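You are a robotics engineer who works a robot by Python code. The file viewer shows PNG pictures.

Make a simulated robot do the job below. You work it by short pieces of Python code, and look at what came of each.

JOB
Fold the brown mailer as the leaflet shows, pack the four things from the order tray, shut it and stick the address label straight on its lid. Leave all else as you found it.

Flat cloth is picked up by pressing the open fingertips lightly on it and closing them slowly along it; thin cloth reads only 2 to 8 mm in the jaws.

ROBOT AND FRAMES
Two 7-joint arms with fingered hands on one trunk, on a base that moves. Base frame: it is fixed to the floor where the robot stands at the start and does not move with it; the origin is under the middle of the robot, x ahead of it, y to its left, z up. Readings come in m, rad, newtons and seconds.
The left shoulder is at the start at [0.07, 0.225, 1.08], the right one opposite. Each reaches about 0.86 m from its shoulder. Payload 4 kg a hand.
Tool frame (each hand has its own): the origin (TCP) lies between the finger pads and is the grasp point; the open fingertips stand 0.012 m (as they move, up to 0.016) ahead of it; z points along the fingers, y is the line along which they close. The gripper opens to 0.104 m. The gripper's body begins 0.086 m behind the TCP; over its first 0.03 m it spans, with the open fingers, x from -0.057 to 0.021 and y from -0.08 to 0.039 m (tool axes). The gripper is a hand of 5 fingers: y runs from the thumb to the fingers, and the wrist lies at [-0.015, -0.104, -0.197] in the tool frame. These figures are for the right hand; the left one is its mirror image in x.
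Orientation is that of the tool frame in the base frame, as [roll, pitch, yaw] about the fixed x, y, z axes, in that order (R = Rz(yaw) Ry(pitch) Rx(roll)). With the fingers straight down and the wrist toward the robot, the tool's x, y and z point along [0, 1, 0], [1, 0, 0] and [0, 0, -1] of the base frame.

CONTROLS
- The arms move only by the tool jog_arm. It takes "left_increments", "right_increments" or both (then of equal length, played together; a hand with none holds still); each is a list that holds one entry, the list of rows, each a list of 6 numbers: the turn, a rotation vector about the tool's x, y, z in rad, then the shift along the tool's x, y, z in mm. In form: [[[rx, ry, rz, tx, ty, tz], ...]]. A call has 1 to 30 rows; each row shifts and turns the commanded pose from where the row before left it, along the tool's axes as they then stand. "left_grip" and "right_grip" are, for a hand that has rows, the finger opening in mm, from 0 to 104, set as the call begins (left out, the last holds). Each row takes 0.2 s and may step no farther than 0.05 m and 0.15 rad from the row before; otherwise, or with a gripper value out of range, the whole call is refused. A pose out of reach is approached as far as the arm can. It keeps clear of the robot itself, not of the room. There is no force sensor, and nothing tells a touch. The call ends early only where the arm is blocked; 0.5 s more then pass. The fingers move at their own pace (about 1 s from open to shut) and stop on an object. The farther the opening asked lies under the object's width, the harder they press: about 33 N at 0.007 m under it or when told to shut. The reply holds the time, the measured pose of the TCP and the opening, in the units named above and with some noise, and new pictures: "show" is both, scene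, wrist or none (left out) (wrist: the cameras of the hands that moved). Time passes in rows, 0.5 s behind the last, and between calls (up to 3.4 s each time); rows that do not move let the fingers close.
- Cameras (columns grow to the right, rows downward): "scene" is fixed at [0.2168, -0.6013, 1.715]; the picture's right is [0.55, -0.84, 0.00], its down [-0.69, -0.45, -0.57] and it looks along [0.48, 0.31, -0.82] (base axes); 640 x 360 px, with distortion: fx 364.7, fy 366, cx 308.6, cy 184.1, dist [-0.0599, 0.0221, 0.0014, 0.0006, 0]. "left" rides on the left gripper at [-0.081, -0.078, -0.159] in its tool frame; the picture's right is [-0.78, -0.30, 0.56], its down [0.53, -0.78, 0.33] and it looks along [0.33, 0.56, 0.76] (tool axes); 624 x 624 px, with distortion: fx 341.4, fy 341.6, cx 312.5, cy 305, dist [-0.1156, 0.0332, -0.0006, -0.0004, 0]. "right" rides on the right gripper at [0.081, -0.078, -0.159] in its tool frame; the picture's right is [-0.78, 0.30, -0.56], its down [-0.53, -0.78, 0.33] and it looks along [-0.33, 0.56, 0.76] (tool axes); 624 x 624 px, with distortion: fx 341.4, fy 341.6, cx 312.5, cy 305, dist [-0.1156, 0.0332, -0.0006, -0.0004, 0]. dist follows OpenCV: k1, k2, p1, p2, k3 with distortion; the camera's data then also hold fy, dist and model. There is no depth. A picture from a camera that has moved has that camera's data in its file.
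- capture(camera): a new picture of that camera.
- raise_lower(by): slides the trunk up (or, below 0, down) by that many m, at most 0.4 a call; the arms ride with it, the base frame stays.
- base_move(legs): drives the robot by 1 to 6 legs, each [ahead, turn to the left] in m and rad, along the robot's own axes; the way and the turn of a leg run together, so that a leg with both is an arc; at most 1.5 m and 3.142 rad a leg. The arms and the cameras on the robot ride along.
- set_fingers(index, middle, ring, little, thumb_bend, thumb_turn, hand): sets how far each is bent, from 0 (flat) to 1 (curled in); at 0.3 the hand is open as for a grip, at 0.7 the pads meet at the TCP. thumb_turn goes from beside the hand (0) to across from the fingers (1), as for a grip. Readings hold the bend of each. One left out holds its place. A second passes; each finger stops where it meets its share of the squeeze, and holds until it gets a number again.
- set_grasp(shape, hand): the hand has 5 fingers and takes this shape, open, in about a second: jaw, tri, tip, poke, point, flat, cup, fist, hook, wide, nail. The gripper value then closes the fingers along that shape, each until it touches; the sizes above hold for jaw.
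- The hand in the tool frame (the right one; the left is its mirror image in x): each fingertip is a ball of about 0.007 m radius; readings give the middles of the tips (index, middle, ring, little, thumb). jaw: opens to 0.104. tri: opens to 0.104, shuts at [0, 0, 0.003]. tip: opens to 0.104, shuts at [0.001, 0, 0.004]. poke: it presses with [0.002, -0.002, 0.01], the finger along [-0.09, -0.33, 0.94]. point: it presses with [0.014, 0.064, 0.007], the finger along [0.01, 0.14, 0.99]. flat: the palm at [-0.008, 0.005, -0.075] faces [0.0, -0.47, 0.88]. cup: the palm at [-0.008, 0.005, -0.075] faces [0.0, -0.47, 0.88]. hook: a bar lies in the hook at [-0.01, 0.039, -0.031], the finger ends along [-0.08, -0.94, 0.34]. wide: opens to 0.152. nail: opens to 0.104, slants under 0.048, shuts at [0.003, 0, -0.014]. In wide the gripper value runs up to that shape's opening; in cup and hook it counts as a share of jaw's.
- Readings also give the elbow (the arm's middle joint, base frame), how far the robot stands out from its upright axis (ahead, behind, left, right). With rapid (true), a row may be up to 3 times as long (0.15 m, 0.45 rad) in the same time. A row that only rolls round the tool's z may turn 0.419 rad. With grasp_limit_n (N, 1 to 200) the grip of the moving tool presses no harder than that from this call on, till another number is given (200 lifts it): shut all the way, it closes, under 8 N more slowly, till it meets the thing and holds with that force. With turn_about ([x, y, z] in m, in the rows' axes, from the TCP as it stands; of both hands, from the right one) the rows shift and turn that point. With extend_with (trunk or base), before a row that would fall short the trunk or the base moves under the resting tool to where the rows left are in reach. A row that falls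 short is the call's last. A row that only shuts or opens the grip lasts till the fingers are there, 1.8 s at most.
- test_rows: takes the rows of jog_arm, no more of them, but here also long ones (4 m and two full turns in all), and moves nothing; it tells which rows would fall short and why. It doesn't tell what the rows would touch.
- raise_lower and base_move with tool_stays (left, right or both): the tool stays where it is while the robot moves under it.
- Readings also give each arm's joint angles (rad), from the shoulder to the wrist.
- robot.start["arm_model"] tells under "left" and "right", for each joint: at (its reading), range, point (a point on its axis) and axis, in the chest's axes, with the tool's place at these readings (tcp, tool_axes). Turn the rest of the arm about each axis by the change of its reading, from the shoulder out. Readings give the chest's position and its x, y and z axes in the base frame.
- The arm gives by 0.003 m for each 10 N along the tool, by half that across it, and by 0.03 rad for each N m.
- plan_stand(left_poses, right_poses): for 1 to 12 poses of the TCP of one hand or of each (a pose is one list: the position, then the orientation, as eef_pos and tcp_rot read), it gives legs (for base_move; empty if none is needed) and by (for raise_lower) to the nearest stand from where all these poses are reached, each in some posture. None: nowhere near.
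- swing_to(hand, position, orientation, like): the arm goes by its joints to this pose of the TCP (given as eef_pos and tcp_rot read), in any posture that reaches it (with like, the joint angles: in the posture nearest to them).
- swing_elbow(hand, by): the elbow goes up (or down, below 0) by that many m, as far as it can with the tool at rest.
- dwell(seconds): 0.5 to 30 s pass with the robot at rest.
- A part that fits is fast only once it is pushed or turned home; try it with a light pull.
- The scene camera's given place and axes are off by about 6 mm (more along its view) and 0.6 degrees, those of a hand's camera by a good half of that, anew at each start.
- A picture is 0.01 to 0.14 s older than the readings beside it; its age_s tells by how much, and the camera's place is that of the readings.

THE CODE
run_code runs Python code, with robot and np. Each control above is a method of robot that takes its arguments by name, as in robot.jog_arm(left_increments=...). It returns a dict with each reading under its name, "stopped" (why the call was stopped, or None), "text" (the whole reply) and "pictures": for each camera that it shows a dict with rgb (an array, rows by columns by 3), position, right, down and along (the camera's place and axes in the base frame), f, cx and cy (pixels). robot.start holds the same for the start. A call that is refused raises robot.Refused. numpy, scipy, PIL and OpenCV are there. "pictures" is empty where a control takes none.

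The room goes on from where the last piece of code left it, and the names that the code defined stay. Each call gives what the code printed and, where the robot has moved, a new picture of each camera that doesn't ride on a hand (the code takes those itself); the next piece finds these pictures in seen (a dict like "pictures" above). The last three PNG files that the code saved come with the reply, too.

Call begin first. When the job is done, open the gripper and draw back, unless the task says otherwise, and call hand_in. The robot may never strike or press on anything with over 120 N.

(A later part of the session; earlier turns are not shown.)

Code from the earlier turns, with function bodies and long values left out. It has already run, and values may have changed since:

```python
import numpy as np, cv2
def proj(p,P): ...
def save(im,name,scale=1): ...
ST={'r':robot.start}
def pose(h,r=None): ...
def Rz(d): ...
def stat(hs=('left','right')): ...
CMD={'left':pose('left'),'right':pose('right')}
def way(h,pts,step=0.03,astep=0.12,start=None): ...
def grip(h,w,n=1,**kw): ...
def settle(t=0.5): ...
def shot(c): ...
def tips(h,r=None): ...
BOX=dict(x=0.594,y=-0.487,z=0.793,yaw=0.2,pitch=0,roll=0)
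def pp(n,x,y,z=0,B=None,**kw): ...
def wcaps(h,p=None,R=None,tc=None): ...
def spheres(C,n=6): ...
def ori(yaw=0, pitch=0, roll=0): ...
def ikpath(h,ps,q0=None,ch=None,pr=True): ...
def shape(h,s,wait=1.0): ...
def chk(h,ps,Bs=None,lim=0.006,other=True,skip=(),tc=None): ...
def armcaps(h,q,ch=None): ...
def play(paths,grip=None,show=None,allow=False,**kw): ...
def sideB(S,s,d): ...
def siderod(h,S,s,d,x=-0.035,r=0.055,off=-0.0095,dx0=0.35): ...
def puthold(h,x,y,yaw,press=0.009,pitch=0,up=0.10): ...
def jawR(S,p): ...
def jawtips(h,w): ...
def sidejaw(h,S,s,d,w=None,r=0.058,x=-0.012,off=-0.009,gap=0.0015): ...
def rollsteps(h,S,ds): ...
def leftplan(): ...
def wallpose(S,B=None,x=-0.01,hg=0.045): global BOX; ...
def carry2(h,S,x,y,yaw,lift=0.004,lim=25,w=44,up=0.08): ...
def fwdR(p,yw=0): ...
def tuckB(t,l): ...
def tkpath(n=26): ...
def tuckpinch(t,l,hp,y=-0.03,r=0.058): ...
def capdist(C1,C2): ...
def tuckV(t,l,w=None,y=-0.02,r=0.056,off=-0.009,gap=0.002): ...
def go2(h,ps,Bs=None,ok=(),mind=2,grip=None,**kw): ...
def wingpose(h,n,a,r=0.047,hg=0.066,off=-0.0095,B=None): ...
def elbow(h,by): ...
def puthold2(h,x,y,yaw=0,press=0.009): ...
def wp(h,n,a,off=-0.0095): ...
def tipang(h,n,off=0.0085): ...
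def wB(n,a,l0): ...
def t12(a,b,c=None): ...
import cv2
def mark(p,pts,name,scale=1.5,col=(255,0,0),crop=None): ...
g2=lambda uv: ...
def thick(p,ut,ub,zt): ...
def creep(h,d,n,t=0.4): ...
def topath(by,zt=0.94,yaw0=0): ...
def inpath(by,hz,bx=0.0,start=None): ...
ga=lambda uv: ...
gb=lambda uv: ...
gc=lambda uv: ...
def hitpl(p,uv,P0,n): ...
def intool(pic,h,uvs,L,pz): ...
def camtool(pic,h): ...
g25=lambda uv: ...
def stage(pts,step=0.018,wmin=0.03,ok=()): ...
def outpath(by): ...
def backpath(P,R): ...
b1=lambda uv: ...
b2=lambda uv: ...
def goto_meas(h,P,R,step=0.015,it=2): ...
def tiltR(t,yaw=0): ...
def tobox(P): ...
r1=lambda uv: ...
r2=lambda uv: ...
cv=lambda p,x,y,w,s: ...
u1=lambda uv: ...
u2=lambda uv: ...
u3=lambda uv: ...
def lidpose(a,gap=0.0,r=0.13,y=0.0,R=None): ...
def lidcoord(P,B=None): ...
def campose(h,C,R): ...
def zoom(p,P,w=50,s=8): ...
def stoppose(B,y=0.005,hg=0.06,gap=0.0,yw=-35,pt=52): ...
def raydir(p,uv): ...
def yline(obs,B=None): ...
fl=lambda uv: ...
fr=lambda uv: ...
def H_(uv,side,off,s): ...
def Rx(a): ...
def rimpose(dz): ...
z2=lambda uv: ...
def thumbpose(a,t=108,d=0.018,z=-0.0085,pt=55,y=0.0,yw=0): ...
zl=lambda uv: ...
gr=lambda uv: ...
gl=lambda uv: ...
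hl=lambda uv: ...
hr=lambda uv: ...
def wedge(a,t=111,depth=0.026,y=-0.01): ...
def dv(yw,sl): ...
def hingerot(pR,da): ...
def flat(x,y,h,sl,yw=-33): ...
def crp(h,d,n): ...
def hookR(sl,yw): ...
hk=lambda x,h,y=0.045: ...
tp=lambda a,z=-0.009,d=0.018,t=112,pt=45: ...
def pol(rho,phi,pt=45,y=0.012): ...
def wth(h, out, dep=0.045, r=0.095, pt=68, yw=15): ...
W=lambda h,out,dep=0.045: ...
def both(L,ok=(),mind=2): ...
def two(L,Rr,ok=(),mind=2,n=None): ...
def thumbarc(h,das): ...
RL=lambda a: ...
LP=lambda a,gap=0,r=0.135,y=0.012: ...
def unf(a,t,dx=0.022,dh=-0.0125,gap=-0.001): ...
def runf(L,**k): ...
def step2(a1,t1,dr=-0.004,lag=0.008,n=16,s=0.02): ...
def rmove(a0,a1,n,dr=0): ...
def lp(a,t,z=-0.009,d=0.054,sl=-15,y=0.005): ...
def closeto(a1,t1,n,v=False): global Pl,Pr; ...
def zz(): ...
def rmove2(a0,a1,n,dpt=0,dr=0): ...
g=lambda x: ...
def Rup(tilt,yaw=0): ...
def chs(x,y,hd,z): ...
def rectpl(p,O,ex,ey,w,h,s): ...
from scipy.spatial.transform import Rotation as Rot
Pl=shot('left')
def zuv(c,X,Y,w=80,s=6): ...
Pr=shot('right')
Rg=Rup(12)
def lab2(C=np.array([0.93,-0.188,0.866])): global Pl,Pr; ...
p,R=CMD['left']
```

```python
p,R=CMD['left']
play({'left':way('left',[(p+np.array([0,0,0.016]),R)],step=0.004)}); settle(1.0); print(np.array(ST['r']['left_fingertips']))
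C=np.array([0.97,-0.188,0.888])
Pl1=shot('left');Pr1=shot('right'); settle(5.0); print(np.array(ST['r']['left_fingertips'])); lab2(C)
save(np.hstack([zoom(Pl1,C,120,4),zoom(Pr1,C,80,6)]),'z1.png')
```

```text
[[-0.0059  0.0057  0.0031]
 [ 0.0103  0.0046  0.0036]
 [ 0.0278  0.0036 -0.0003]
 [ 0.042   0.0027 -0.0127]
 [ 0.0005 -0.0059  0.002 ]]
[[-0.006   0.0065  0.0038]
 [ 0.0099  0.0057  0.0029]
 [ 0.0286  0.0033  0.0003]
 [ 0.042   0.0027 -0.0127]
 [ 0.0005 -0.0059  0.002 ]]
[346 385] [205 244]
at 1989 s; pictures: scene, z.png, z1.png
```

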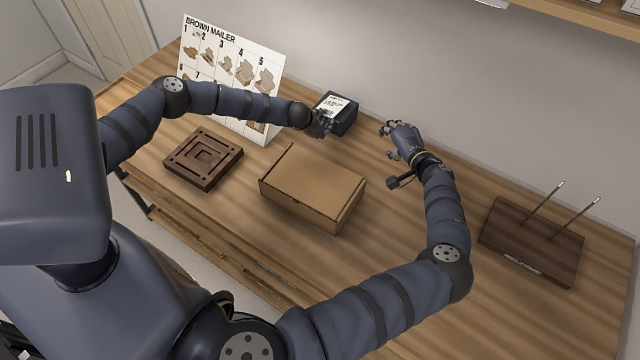

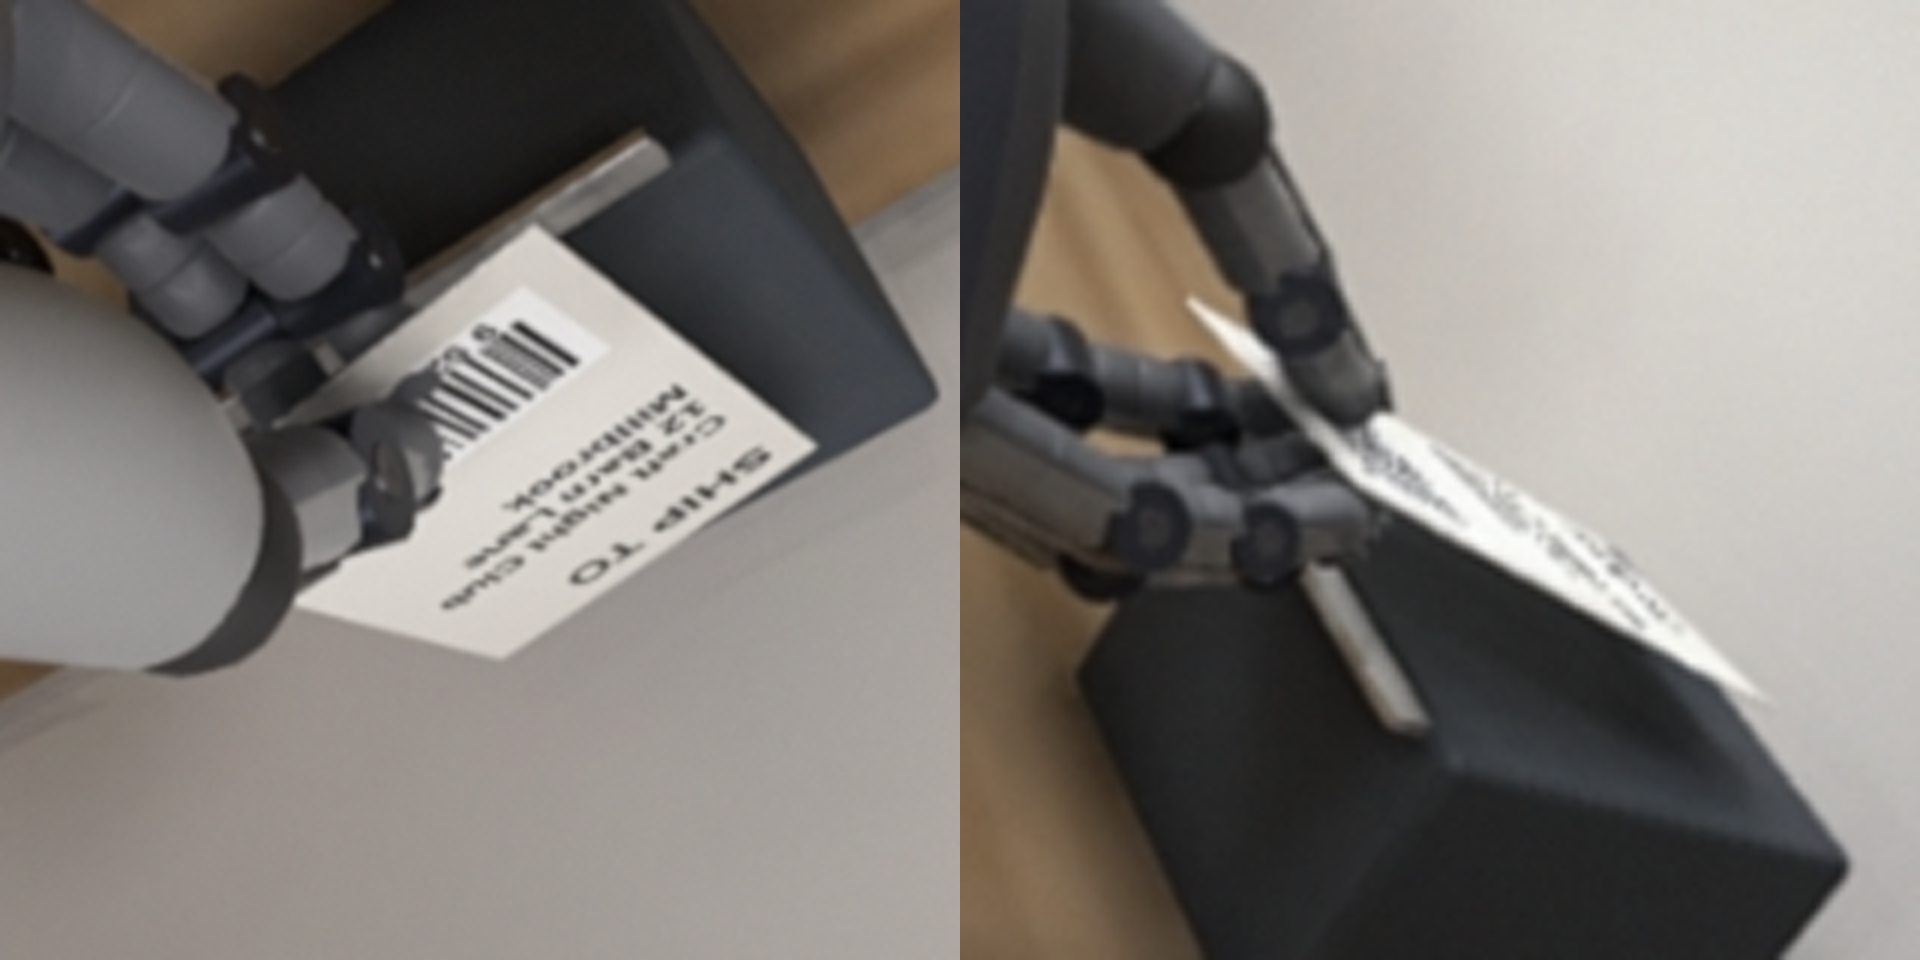

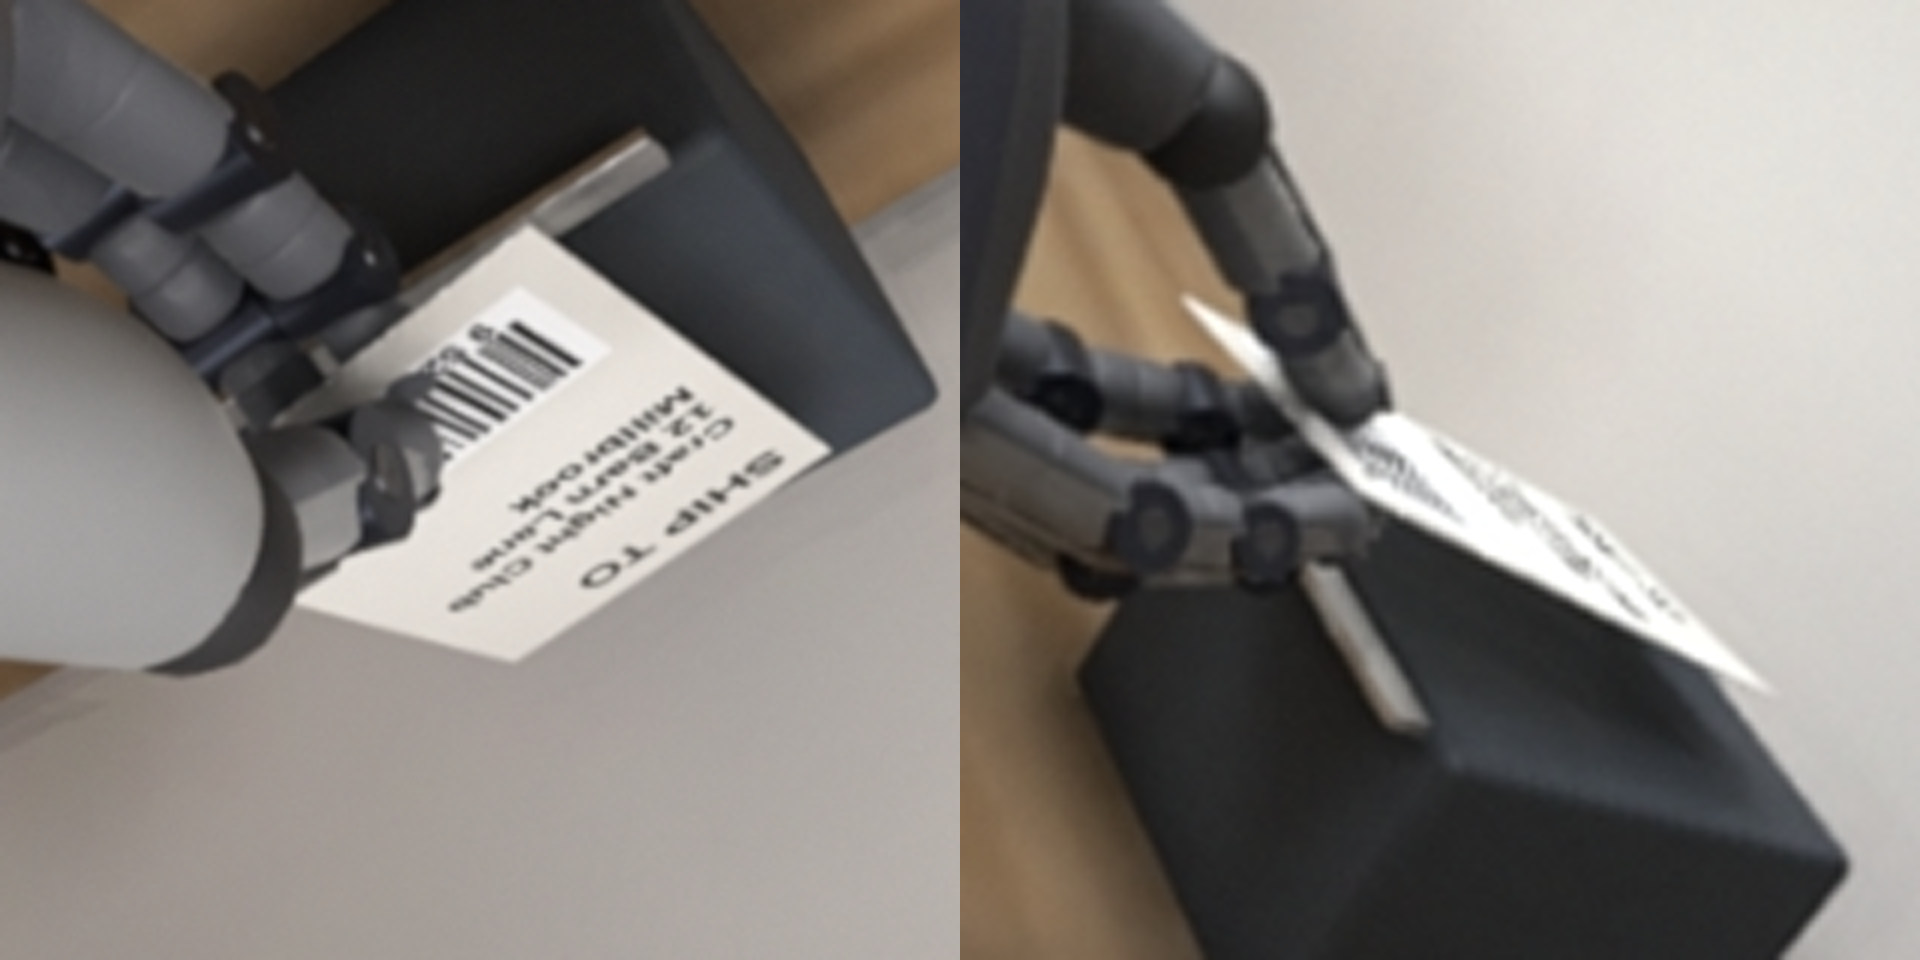

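```python
from scipy.optimize import least_squares
from scipy.ndimage import map_coordinates, gaussian_filter
LL,LW=0.1145,0.077
LC=np.array([[-LL/2,-LW/2,0],[-LL/2,LW/2,0],[LL/2,LW/2,0],[LL/2,-LW/2,0]]) # nearR, nearL, farL, farR
def labR(x): return Rot.from_euler('xyz',x[3:6],degrees=True).as_matrix()
def labC(x): return LC@labR(x).T+x[:3]
def labfit_c(obs,x0):
    def f(x):
        Cn=labC(x);return np.concatenate([np.ravel(proj(p,Cn[i]))-np.array(u) for p,i,u in obs])
    s=least_squares(f,np.array(x0,float),x_scale=[.001]*3+[1]*3);print('res',np.round(s.fun,1));return s.x
def labedges(p,x,rng=4,thr=9):
    g=gaussian_filter(p['rgb'].astype(float)[...,1:].mean(2),0.6);Cn=labC(x);out=[]
    uc=np.ravel(proj(p,x[:3]))
    # brightness of the paper
    G=np.array([[a,b,0] for a in np.linspace(-.045,.05,9) for b in np.linspace(-.03,.03,7)])@labR(x).T+x[:3]
    U=np.array(proj(p,G));paper=np.percentile(map_coordinates(g,[U[:,1],U[:,0]],order=1),75)
    for e in range(4):
        A,B=Cn[e],Cn[(e+1)%4]
        for t in np.linspace(0.04,0.96,24):
            u=np.ravel(proj(p,A+(B-A)*t));d=np.ravel(proj(p,A+(B-A)*(t+.01)))-u;d/=np.linalg.norm(d);n=np.array([-d[1],d[0]])
            if n@(u-uc)<0:n=-n
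            s=np.arange(-rng-2,rng+2.01,0.25);V=np.mean([map_coordinates(g,[u[1]+s*n[1]+k*d[1],u[0]+s*n[0]+k*d[0]],order=1) for k in(-1,0,1)],0)
            D=-np.gradient(V,0.25);k=np.argmax(D[8:-8])+8
            if D[k]<thr or k in(8,len(s)-9) or V[k-8]<0.88*paper: continue
            w=np.clip(D[k-5:k+6]-0.4*D[k],0,None);sk=(w*s[k-5:k+6]).sum()/w.sum()
            out.append((e,t,u+sk*n,n))
    return out
def labfit(pics,x0,it=3,rng=4,show=None):
    x=np.array(x0,float)
    for k in range(it):
        E=[(p,labedges(p,x,rng if k==0 else 2.5)) for p in pics]
        def f(x):
            Cn=labC(x);r=[]
            for p,ed in E:
                if not ed: continue
                P=np.array([Cn[e]+(Cn[(e+1)%4]-Cn[e])*t for e,t,u,n in ed]);U=np.array(proj(p,P)).reshape(-1,2)
                r.append(((U-np.array([a[2] for a in ed]))*np.array([a[3] for a in ed])).sum(1))
            return np.concatenate(r)
        s=least_squares(f,x,x_scale=[.001]*3+[1]*3,loss='soft_l1',f_scale=0.4);x=s.x
    print('n',[[sum(a[0]==e for a in ed) for e in range(4)] for p,ed in E],'rms',np.sqrt(np.mean(s.fun**2)).round(2),'xyz',x[:3].round(4),'rpy',x[3:].round(1))
    if show:
        ims=[]
        for p,ed in E:
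            U=np.array(proj(p,labC(x)));w=int(max(np.ptp(U,axis=0))/2+25);sc=900/(2*w);c=(U.max(0)+U.min(0))/2;c=c.astype(int)
            im=np.pad(p['rgb'],((w,w),(w,w),(0,0)))[c[1]:c[1]+2*w,c[0]:c[0]+2*w];im=cv2.resize(im,(900,900),interpolation=cv2.INTER_CUBIC)
            T=lambda u:tuple(np.round((np.array(u)-c+w+.5)*sc-.5).astype(int).tolist())
            for a in ed: cv2.circle(im,T(a[2]),2,(0,200,0),-1)
            for u in U: cv2.circle(im,T(u),5,(255,0,0),1)
            ims.append(im)
        save(np.hstack(ims),show)
    return x
cl=(346,385);cr=(205,244)
zl=lambda X,Y:zuv(cl,X,Y,120,4); zr=lambda X,Y:zuv(cr,X-960,Y)
obs=[(Pl,1,zl(533,222)),(Pl,2,zl(820,445)),(Pl,3,zl(502,660)),(Pr,1,zr(1186,295)),(Pr,3,zr(1775,704)),(Pr,0,zr(1365,487))]
X=labfit_c(obs,[0.98,-0.188,0.885,-10,10,0]);print(X.round(4))
X=labfit([Pl,Pr],X,show='f.png'); X1=labfit([Pl],X)
for k in range(3):
    settle(5.0);Pl=shot('left');Pr=shot('right');X=labfit([Pl,Pr],X,rng=6);labfit([Pl],X)
print(labC(X).round(4)); print(tips('left').round(4))
```

```text
res [ 0.2  1.  -0.1 -0.3  0.9  0.7 -1.2  0.8 -0.2  1.  -1.1 -0.3]
[ 0.9828 -0.1888  0.8854 -7.7619  7.2887 -0.2236]
n [[5, 24, 24, 14], [8, 15, 22, 22]] rms 0.69 xyz [ 0.9807 -0.1883  0.886 ] rpy [-6.8  7.3 -0.5]
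n [[5, 24, 24, 15]] rms 0.1 xyz [ 0.9824 -0.1889  0.8848] rpy [-7.1  7.1 -0.6]
n [[5, 24, 24, 14], [8, 16, 22, 22]] rms 0.69 xyz [ 0.9803 -0.1873  0.8864] rpy [-6.5  7.3  0.7]
n [[5, 24, 24, 14]] rms 0.09 xyz [ 0.9822 -0.1879  0.8852] rpy [-6.8  7.   0.7]
n [[5, 24, 24, 14], [7, 14, 21, 23]] rms 0.62 xyz [ 0.9805 -0.1879  0.8858] rpy [-6.4  7.9  0. ]
n [[5, 24, 24, 14]] rms 0.09 xyz [ 0.9822 -0.1885  0.8847] rpy [-6.7  7.6  0. ]
n [[5, 24, 24, 15], [6, 13, 21, 23]] rms 0.62 xyz [ 0.9805 -0.1872  0.8857] rpy [-6.   8.   0.9]
n [[5, 24, 24, 15]] rms 0.11 xyz [ 0.9823 -0.1878  0.8845] rpy [-6.3  7.7  0.9]
[[ 0.925  -0.2264  0.8975]
 [ 0.9227 -0.1498  0.8896]
 [ 1.036  -0.148   0.8738]
 [ 1.0384 -0.2246  0.8817]]
[[ 0.9366 -0.1809  0.8847]
 [ 0.9376 -0.1983  0.8864]
 [ 0.9338 -0.2147  0.8889]
 [ 0.9213 -0.2289  0.8919]
 [ 0.9379 -0.187   0.8967]]
at 2004 s; pictures: scene, f.png
```

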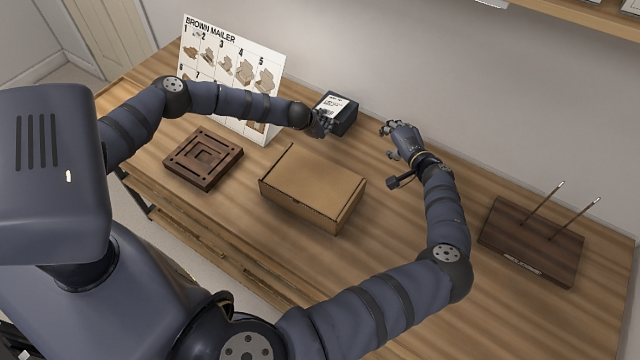

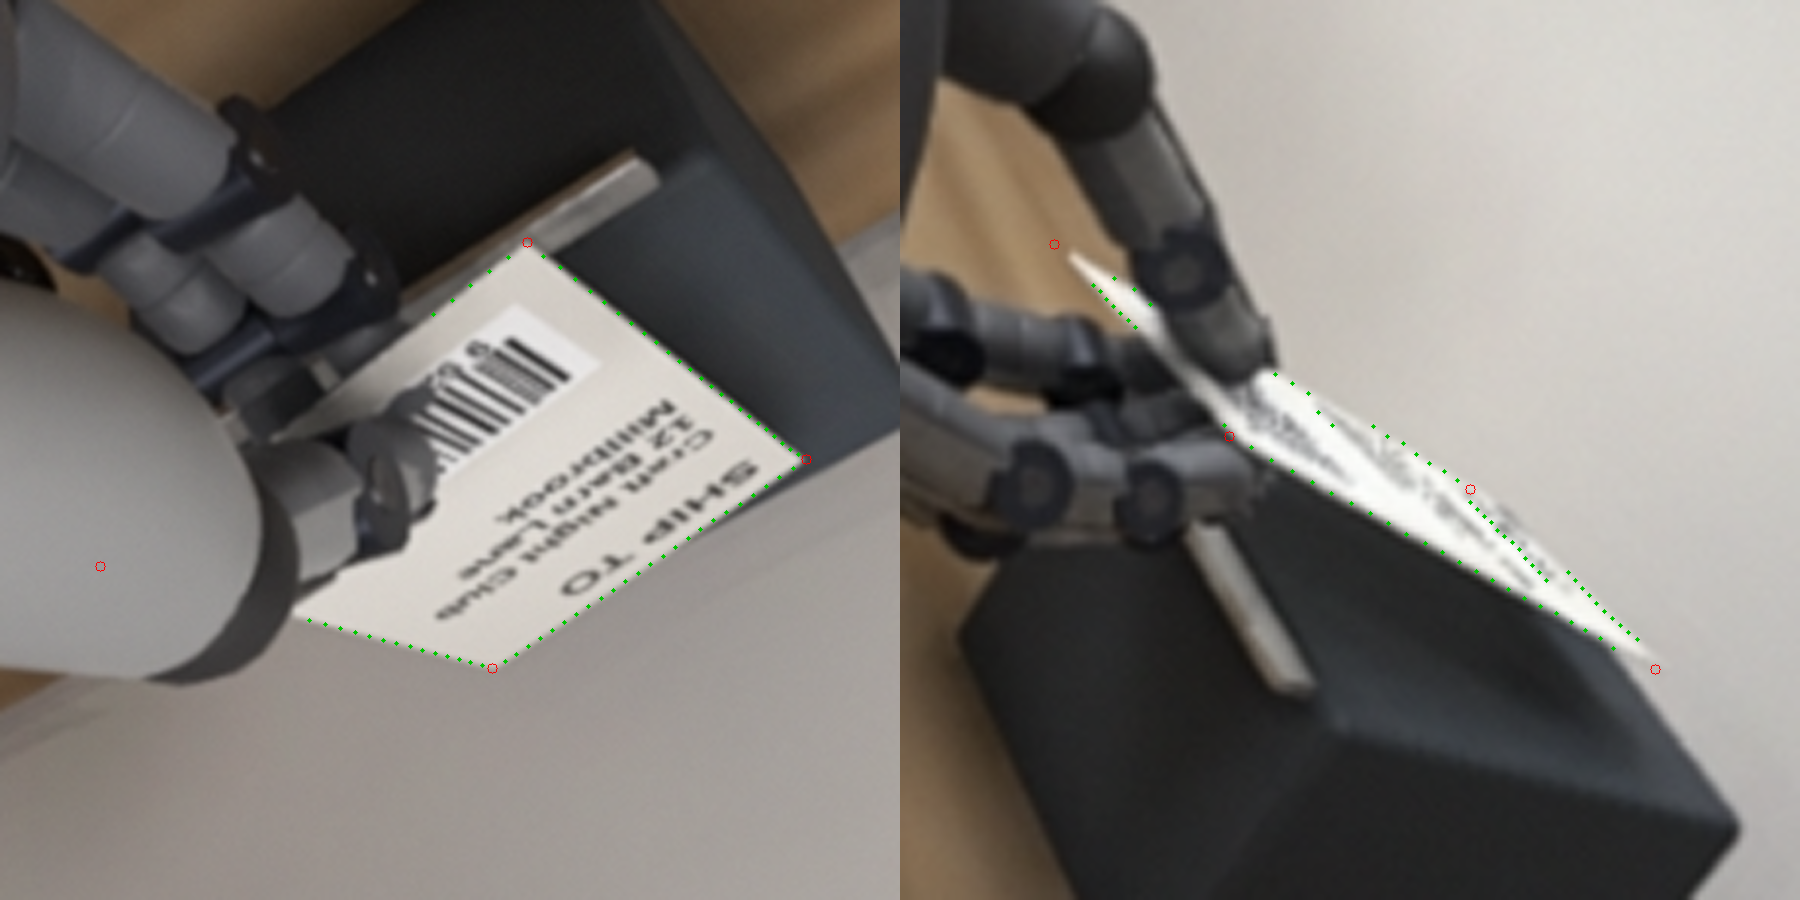

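```python
p,R=pose('left')
Lt_R=R.T@labR(X);Lt_p=R.T@(X[:3]-p)
def lab_in_hand(X,pic=None):
    global Lt_R,Lt_p
    p,R=pose('left');Lt_R=R.T@labR(X);Lt_p=R.T@(X[:3]-p)
def lab_pred():
    p,R=pose('left');return np.r_[p+R@Lt_p,Rot.from_matrix(R@Lt_R).as_euler('xyz',degrees=True)]
def hand_for(farmid,pitch,yaw=1.2,roll=0):
    RL=Rot.from_euler('xyz',[roll,pitch,yaw],degrees=True).as_matrix();c=np.array(farmid)-RL@[LL/2,0,0]
    R=RL@Lt_R.T;return c-R@Lt_p,R
print(Lt_p.round(4))
print([np.round(pp('lid',x,y,-0.001,BOX),4) for x,y in[(0.185,-0.02),(0.30,-0.02)]])
FAR=np.array([0.7686,-0.3102,0.877])
for pit in (12,14,16,18,20,24):
    p_,R_h=hand_for(FAR,pit);print(pit,p_.round(4),end=' ');chk('left',[(p_,R_h)],None,lim=0.012,other=False)
ps=way('left',[(np.array([0.93,-0.188,0.96]),Rg),hand_for(FAR+[0.08,0.04,0.07],12),hand_for(FAR+[0,0,0.04],18),hand_for(FAR,18)],step=0.02)
e,m,Q=ikpath('left',ps,pr=False);print(np.max(e),np.min(m),Q[-1].round(2))
for yw,pt in((70,20),(80,20),(90,20),(80,10),(90,10),(80,30)):
    pr=way('right',[(np.array([0.80,-0.42,0.96]),ori(yw,pt)),(np.array([0.755,-0.31,0.93]),ori(yw,pt)),(np.array([0.755,-0.31,0.89]),ori(yw,pt))])
    e,m,Q=ikpath('right',pr,pr=False)
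    Pa,ra,_=spheres(wcaps('right',*pr[-1])+armcaps('right',Q[-1]),8);Pb,rb,_=spheres(wcaps('left',*ps[-1]),8)
    d=np.linalg.norm(Pa[:,None]-Pb[None],axis=2)-ra[:,None]-rb[None]
    print(yw,pt,np.max(e).round(4),np.min(m).round(2),Q[-1].round(2),d.min().round(3))
```

```text
[ 0.0004 -0.0035  0.0466]
[array([ 0.7732, -0.3101,  0.8767]), array([ 0.6583, -0.3125,  0.8751])]
12 [ 0.6669 -0.3113  0.8985] left near: {'front': ('f10', -7, 0), 'lid': ('f11', -5, 0), 'tuck': ('f11', -5, 0)}
14 [ 0.6677 -0.3112  0.902 ] left near: {'front': ('f10', -3, 0), 'lid': ('f11', 0, 0), 'tuck': ('f11', 0, 0)}
16 [ 0.6686 -0.3112  0.9055] left near: {'front': ('f10', 2, 0), 'lid': ('f11', 4, 0), 'tuck': ('f11', 4, 0)}
18 [ 0.6697 -0.3112  0.909 ] left near: {'front': ('f10', 6, 0), 'lid': ('f11', 9, 0), 'tuck': ('f11', 9, 0)}
20 [ 0.6709 -0.3112  0.9124] left near: {'front': ('f10', 11, 0)}
24 [ 0.6736 -0.3111  0.9192] left near: {}
6.437856358448395e-06 0.4688565551340014 [ 1.58  0.07 -2.    1.8   0.96 -1.38 -1.26]
70 20 0.0 0.29 [ 1.61  0.47 -2.19  1.37  0.09  0.34  1.43] 0.042
80 20 0.0 0.33 [ 1.59  0.42 -2.2   1.22  0.05  0.58  1.39] 0.051
90 20 0.0 0.36 [ 1.55  0.35 -2.19  1.04  0.01  0.83  1.34] 0.061
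80 10 0.0 0.19 [ 1.71  0.31 -2.35  1.22 -0.01  0.55  1.57] 0.054
90 10 0.0 0.24 [ 1.66  0.27 -2.31  1.08 -0.06  0.77  1.48] 0.062
80 30 0.0 0.46 [ 1.45  0.49 -2.05  1.18  0.13  0.65  1.21] 0.05
at 2004 s; pictures: none, as the robot has not moved
```

```python
Rp=ori(78,22)
ps=way('right',[(np.array([0.84,-0.44,0.97]),ori(62,32)),(np.array([0.77,-0.40,0.95]),Rp)],step=0.025)
go2('right',ps); shape('right','poke'); settle(1.5); stat(('right',)); print(np.array(ST['r']['right_fingertips'])); print(tips('right').round(4))
Pr=shot('right'); save(Pr['rgb'],'r.png',1.5)
Pl=shot('left'); X=labfit([Pl],lab_pred())
```

```text
right near: {}
right every row is in reach
right [ 0.7723 -0.3995  0.9487] [ 2.757 -0.003  2.933] w 0.0 q [ 1.709  0.592 -2.243  1.225  0.073  0.754  1.386] elb [0.5009, -0.682, 1.2353]
t 2010.5 base [0.1573, -0.2807, -0.02] chest [0.1554, -0.2779, 1.2098]
[[ 0.0021 -0.0014  0.0034]
 [-0.0088 -0.0038 -0.0468]
 [-0.0253 -0.0074 -0.0553]
 [-0.0366 -0.0084 -0.0623]
 [ 0.0056 -0.0038 -0.0411]]
[[ 0.7702 -0.3991  0.945 ]
 [ 0.7767 -0.422   0.9906]
 [ 0.7915 -0.4318  0.9971]
 [ 0.8018 -0.4376  1.0032]
 [ 0.763  -0.4169  0.9854]]
n [[5, 24, 24, 14]] rms 0.1 xyz [ 0.9822 -0.1885  0.8852] rpy [-7.8  7.5 -0.4]
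at 2010 s; pictures: scene, r.png
```

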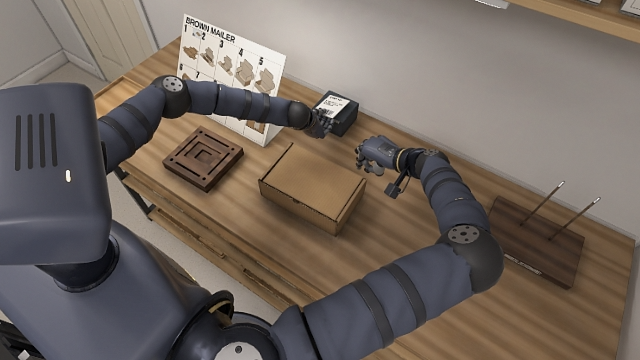

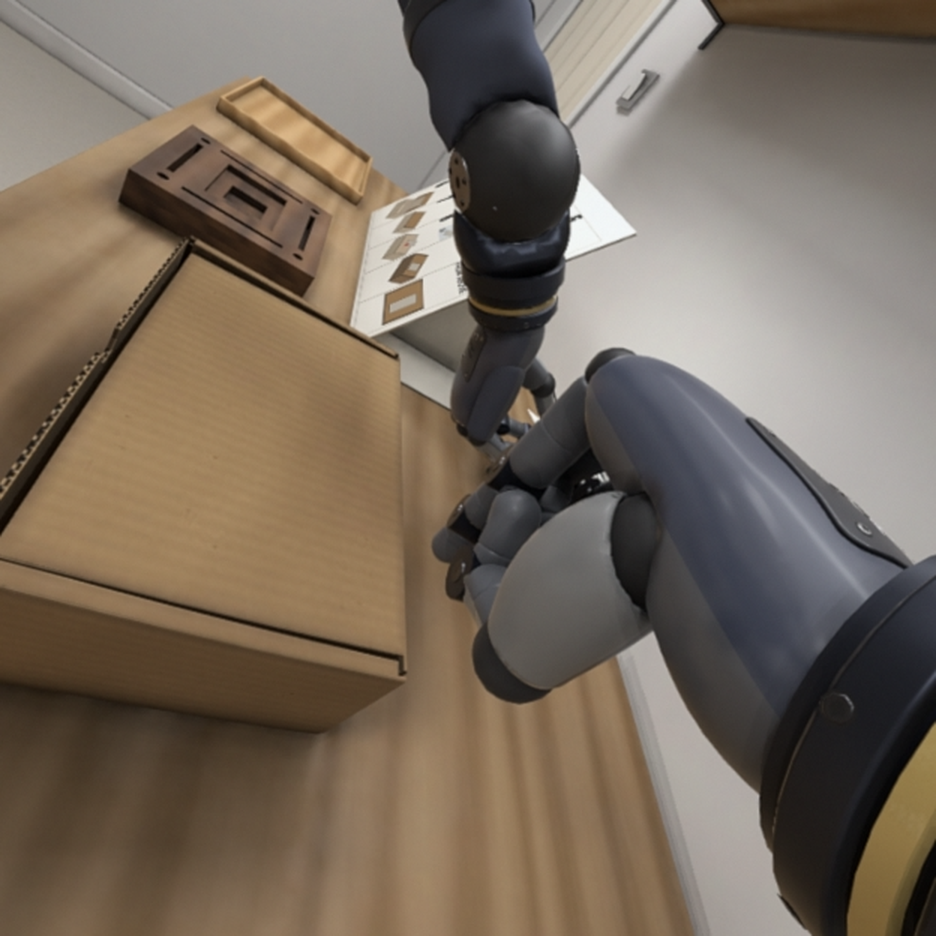

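```python
TP=np.array([0.0021,-0.0014,0.0034])
def poke_pose(P,R=None):
    R=Rp if R is None else R
    return np.array(P)-R@TP,R
go2('right',way('right',[poke_pose([0.756,-0.3105,0.92]),poke_pose([0.756,-0.3105,0.895])],step=0.015)); settle()
goto_meas('right',*poke_pose([0.756,-0.3105,0.890]),step=0.005)
def pk(d,n):
    for k in range(n):
        p,R=CMD['right'];play({'right':[(p+np.array(d),R)]});T=[];E=[]
        for j in range(2): settle(0.5);T.append(tips('right')[0]);E.append(pose('right')[0]-CMD['right'][0])
        print('cmdtip',(CMD['right'][0]+R@TP).round(4),'err',(np.mean(E,0)*1000).round(1),'tip',np.mean(T,0).round(4),ST['r']['right_fingertips'][0])
pk([0,0,-0.001],10)
Pr=shot('right'); save(Pr['rgb'],'r.png',1.5)
```

```text
right near: {'lid': ('f02', 12, 8)}
right every row is in reach
err [-1.2 -0.1  0.6]
err [ 1.5 -0.6  1.1]
cmdtip [ 0.7562 -0.3112  0.8907] err [ 0.8  0.4 -0.7] tip [ 0.757  -0.3108  0.89  ] [0.0021, -0.0014, 0.0034]
cmdtip [ 0.7562 -0.3112  0.8897] err [ 1.7 -0.5 -1.9] tip [ 0.7579 -0.3117  0.8878] [0.0021, -0.0014, 0.0034]
cmdtip [ 0.7562 -0.3112  0.8887] err [ 1.8 -1.  -1.2] tip [ 0.758  -0.3122  0.8875] [0.0021, -0.0014, 0.0034]
cmdtip [ 0.7562 -0.3112  0.8877] err [ 1.8 -1.  -0.2] tip [ 0.758  -0.3122  0.8875] [0.0021, -0.0014, 0.0034]
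cmdtip [ 0.7562 -0.3112  0.8867] err [ 0.7  0.1 -0.3] tip [ 0.7569 -0.311   0.8864] [0.0021, -0.0014, 0.0034]
cmdtip [ 0.7562 -0.3112  0.8857] err [ 1.1  0.5 -1.6] tip [ 0.7573 -0.3107  0.8841] [0.0021, -0.0014, 0.0034]
cmdtip [ 0.7562 -0.3112  0.8847] err [ 1.2 -0.8 -0.3] tip [ 0.7574 -0.3119  0.8844] [0.0021, -0.0014, 0.0034]
cmdtip [ 0.7562 -0.3112  0.8837] err [-0.  -0.4 -1.6] tip [ 0.7562 -0.3116  0.8821] [0.0021, -0.0014, 0.0034]
right at [ 0.759  -0.3146  0.885 ] err mm [ 0.7 -3.  -1.4] deg [-0.   0.2 -0. ] w 0.0
cmdtip [ 0.7562 -0.3112  0.8827] err [ 0.6 -3.  -1.4] tip [ 0.7568 -0.3142  0.8813] [0.0021, -0.0014, 0.0034]
cmdtip [ 0.7562 -0.3112  0.8817] err [-0.1 -1.4 -0.7] tip [ 0.7561 -0.3126  0.881 ] [0.0021, -0.0014, 0.0034]
at 2033 s; pictures: scene, r.png
```

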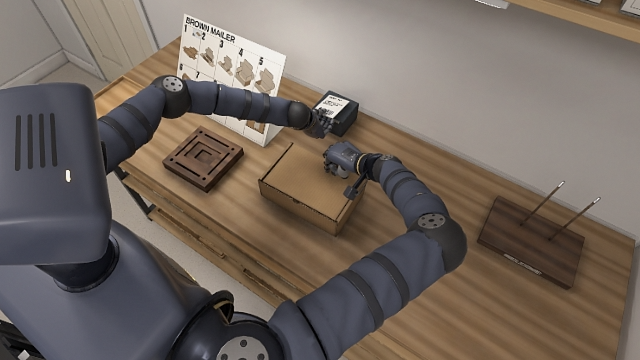

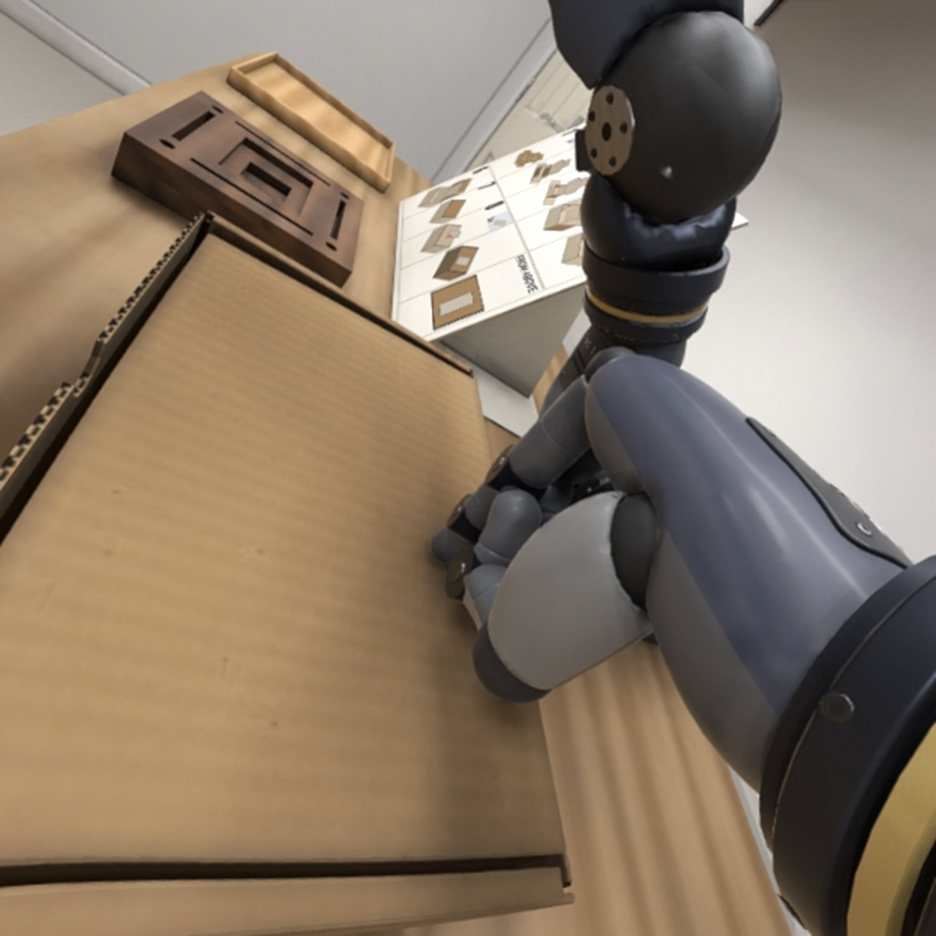

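```python
Pr0=Pr
pk([0,0,-0.001],4)
Pr=shot('right'); save(Pr['rgb'],'r.png',1.5)
```

```text
cmdtip [ 0.7562 -0.3112  0.8807] err [-0.1 -1.4  0.3] tip [ 0.7561 -0.3126  0.881 ] [0.0021, -0.0014, 0.0034]
cmdtip [ 0.7562 -0.3112  0.8797] err [ 1.  -0.6  0.9] tip [ 0.7573 -0.3106  0.8813] [0.0023, 0.0, 0.0032]
cmdtip [ 0.7562 -0.3112  0.8787] err [ 1.3 -0.8  1.6] tip [ 0.7579 -0.3106  0.8816] [0.0018, 0.0008, 0.0024]
right at [ 0.7602 -0.3122  0.8842] err mm [ 1.9 -0.6  2.8] deg [ 0.1  0.2 -0. ] w 0.0
cmdtip [ 0.7562 -0.3112  0.8777] err [ 1.9 -0.8  2.8] tip [ 0.7583 -0.3103  0.8814] [0.0018, 0.001, 0.0033]
at 2039 s; pictures: scene, r.png
```

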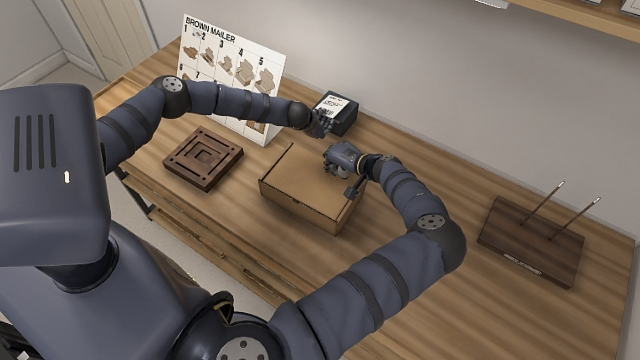

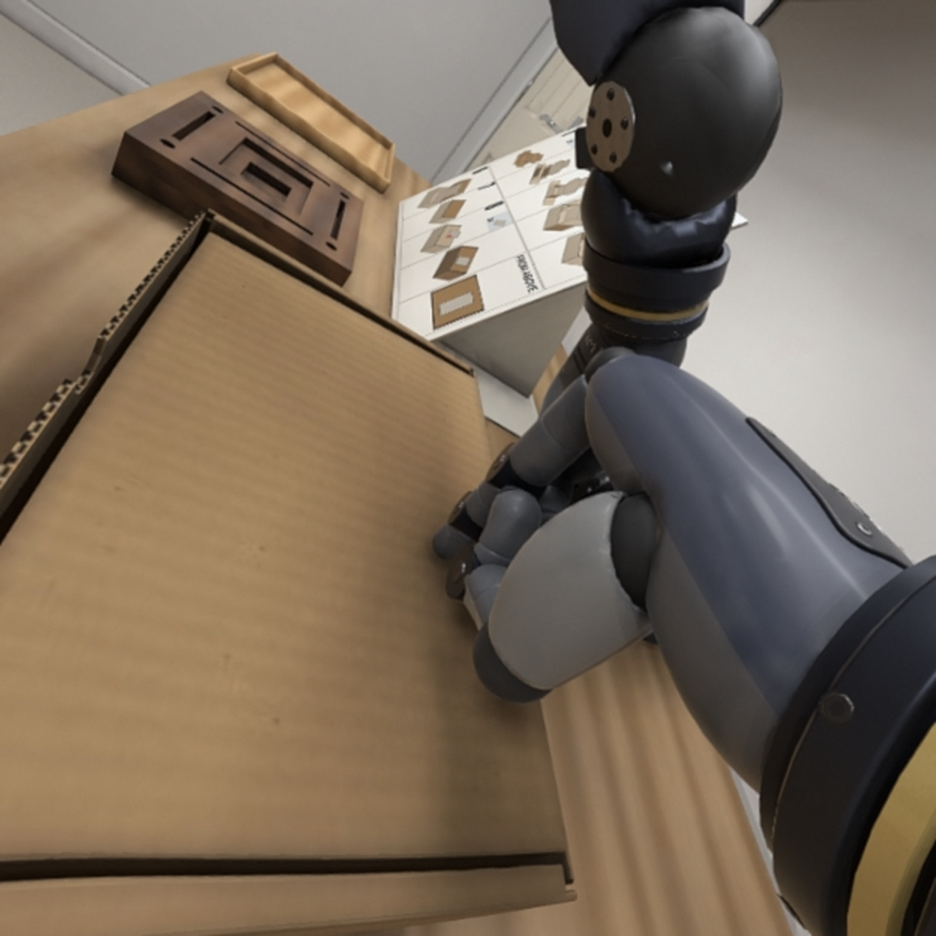

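```python
play({'right':way('right',[poke_pose([0.757,-0.311,0.90]),poke_pose([0.765,-0.41,0.935])],step=0.015)}); settle()
Pl=shot('left'); X=labfit([Pl],lab_pred()); lab_in_hand(X)
FAR=np.array([0.7686,-0.3102,0.8752])
ps=way('left',[(np.array([0.93,-0.188,0.95]),Rg),hand_for(FAR+[0.10,0.05,0.075],12)],step=0.012,astep=0.05)
go2('left',ps); settle(); Pl=shot('left'); X=labfit([Pl],lab_pred(),rng=6); lab_in_hand(X)
ps=way('left',[hand_for(FAR+[0,0,0.04],17)],step=0.012,astep=0.05)
go2('left',ps); settle(); Pl=shot('left'); Pr=shot('right'); X=labfit([Pl],lab_pred(),rng=6); lab_in_hand(X)
save(np.hstack([cv2.resize(p_['rgb'],None,fx=1.5,fy=1.5,interpolation=cv2.INTER_CUBIC) for p_ in (Pl,Pr)]),'hands.png'); print(labC(X).round(4)); stat()
```

```text
right at [ 0.77   -0.4106  0.9381] err mm [ 2.9 -0.2 -0.6] deg [-0.   0.2 -0. ] w 0.0
n [[5, 24, 24, 14]] rms 0.09 xyz [ 0.9818 -0.1877  0.885 ] rpy [-7.5  8.3  0.8]
left near: {}
left every row is in reach
n [[6, 24, 24, 14]] rms 0.06 xyz [ 0.813  -0.2611  0.9646] rpy [-0.4 11.8  1.1]
left near: {}
left every row is in reach
n [[3, 24, 24, 15]] rms 0.04 xyz [ 0.7133 -0.3115  0.9314] rpy [-0.2 16.6  1.4]
[[ 0.6595 -0.3513  0.9479]
 [ 0.6575 -0.2743  0.9476]
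 [ 0.7672 -0.2716  0.9148]
 [ 0.7691 -0.3486  0.9151]]
left [ 0.6666 -0.3107  0.9452] [-1.934  0.139 -1.595] w 0.0 q [ 1.63   0.063 -1.948  1.833  1.004 -1.463 -1.292] elb [0.5603, -0.0611, 1.2243]
right [ 0.77   -0.4106  0.9381] [ 2.759 -0.003  2.932] w 0.0 q [ 1.667  0.621 -2.208  1.218  0.033  0.763  1.377] elb [0.4972, -0.6883, 1.2279]
t 2049.7 base [0.1573, -0.2807, -0.02] chest [0.1553, -0.2787, 1.2117]
at 2050 s; pictures: scene, hands.png
```

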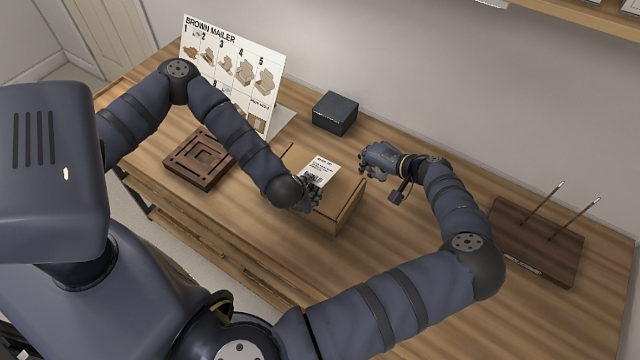

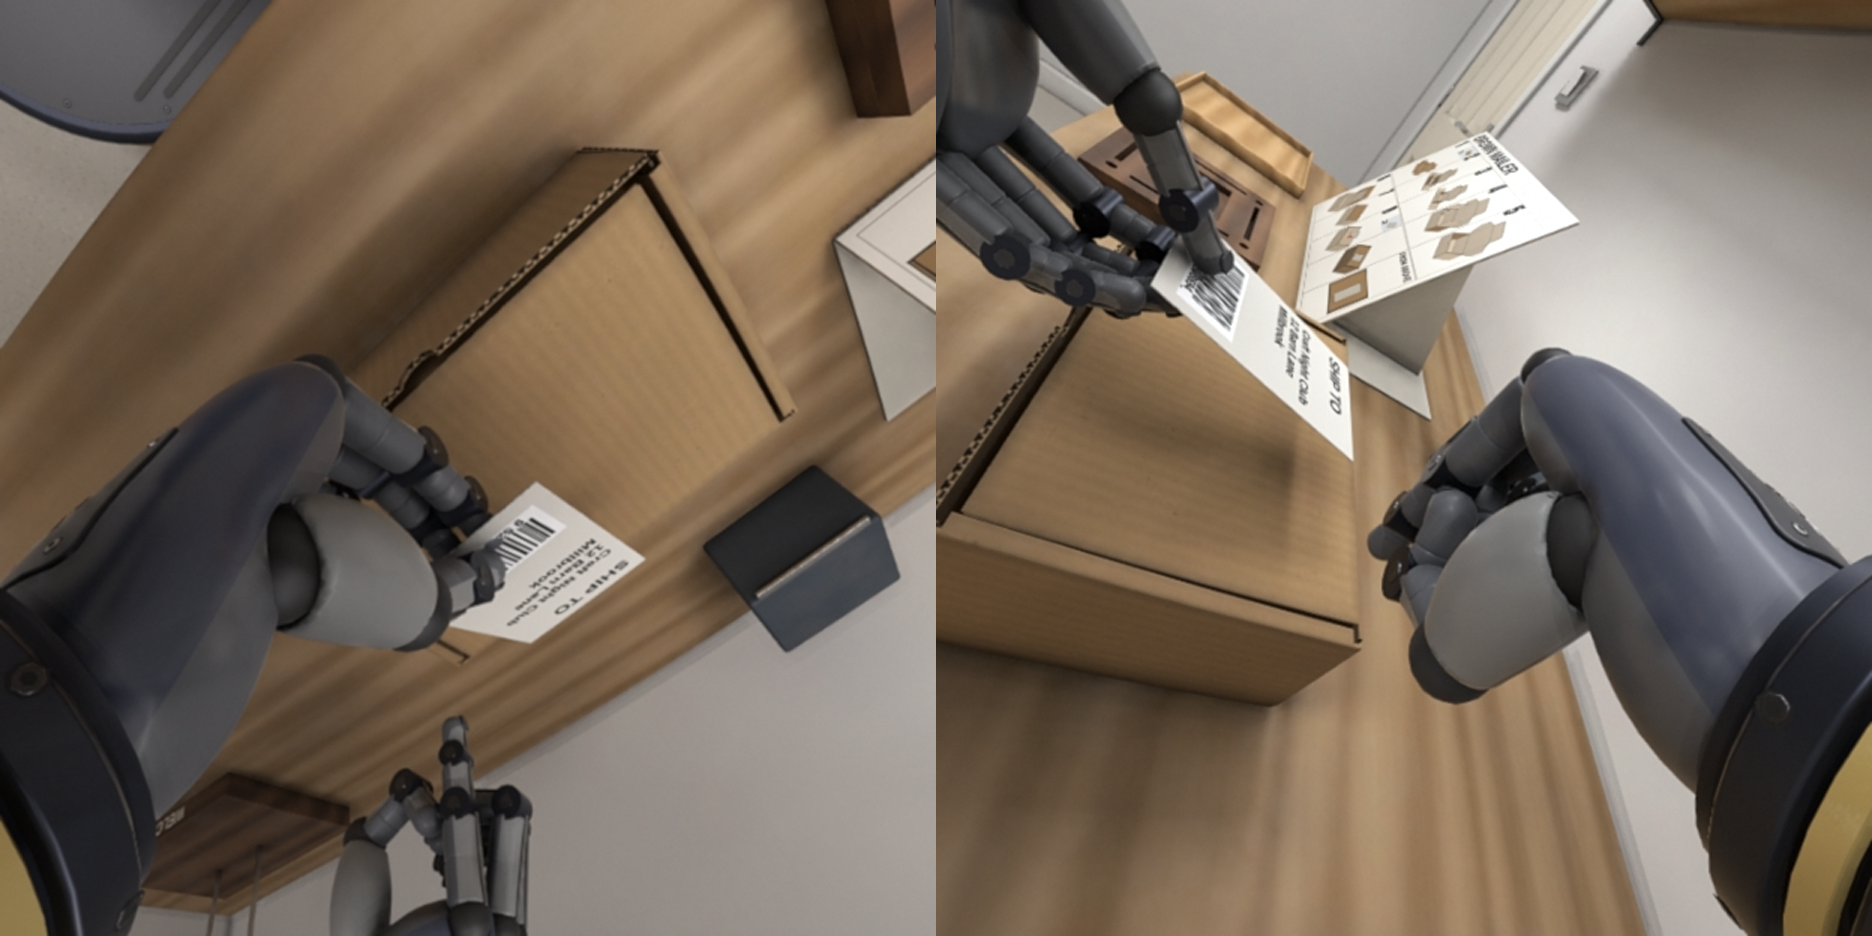

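```python
def top(p,z=0.875,s=3000,lab=None):
    O=np.array([0.82,-0.14,z]);im=rectpl(p,O,np.array([0,-1.,0]),np.array([-1.,0,0]),0.30,0.215,s).copy()
    T=lambda P:(int(round((O[1]-P[1])*s)),int(round((O[0]-P[0])*s)))
    Cb=np.array([BOX['x'],BOX['y'],0]);Rb=Rz(BOX['yaw'])
    for a,b in[(0.0825,0.1275),(0.0825,-0.1275),(-0.0825,0.1275),(-0.0825,-0.1275),(0.0825,0.1175),(0.0825,-0.1175),(-0.077,0.1175),(-0.077,-0.1175)]:
        cv2.circle(im,T(Cb+Rb@[a,b,0]),3,(255,0,0),1)
    for P in LC: cv2.circle(im,T(Cb+Rb@(P+[0,-0.02,0])),3,(0,0,255),1)
    return im
save(np.hstack([top(Pl),top(Pr)]),'top.png')
X2=labfit([Pr],X,show='f.png'); X3=labfit([Pl,Pr],X)
```

```text
n [[0, 18, 23, 22]] rms 0.1 xyz [ 0.7113 -0.3098  0.9324] rpy [ 0.  16.8  1.3]
n [[2, 24, 24, 15], [0, 17, 23, 22]] rms 0.26 xyz [ 0.711  -0.311   0.9332] rpy [ 0.1 16.9  1.4]
at 2050 s; pictures: top.png, f.png
```

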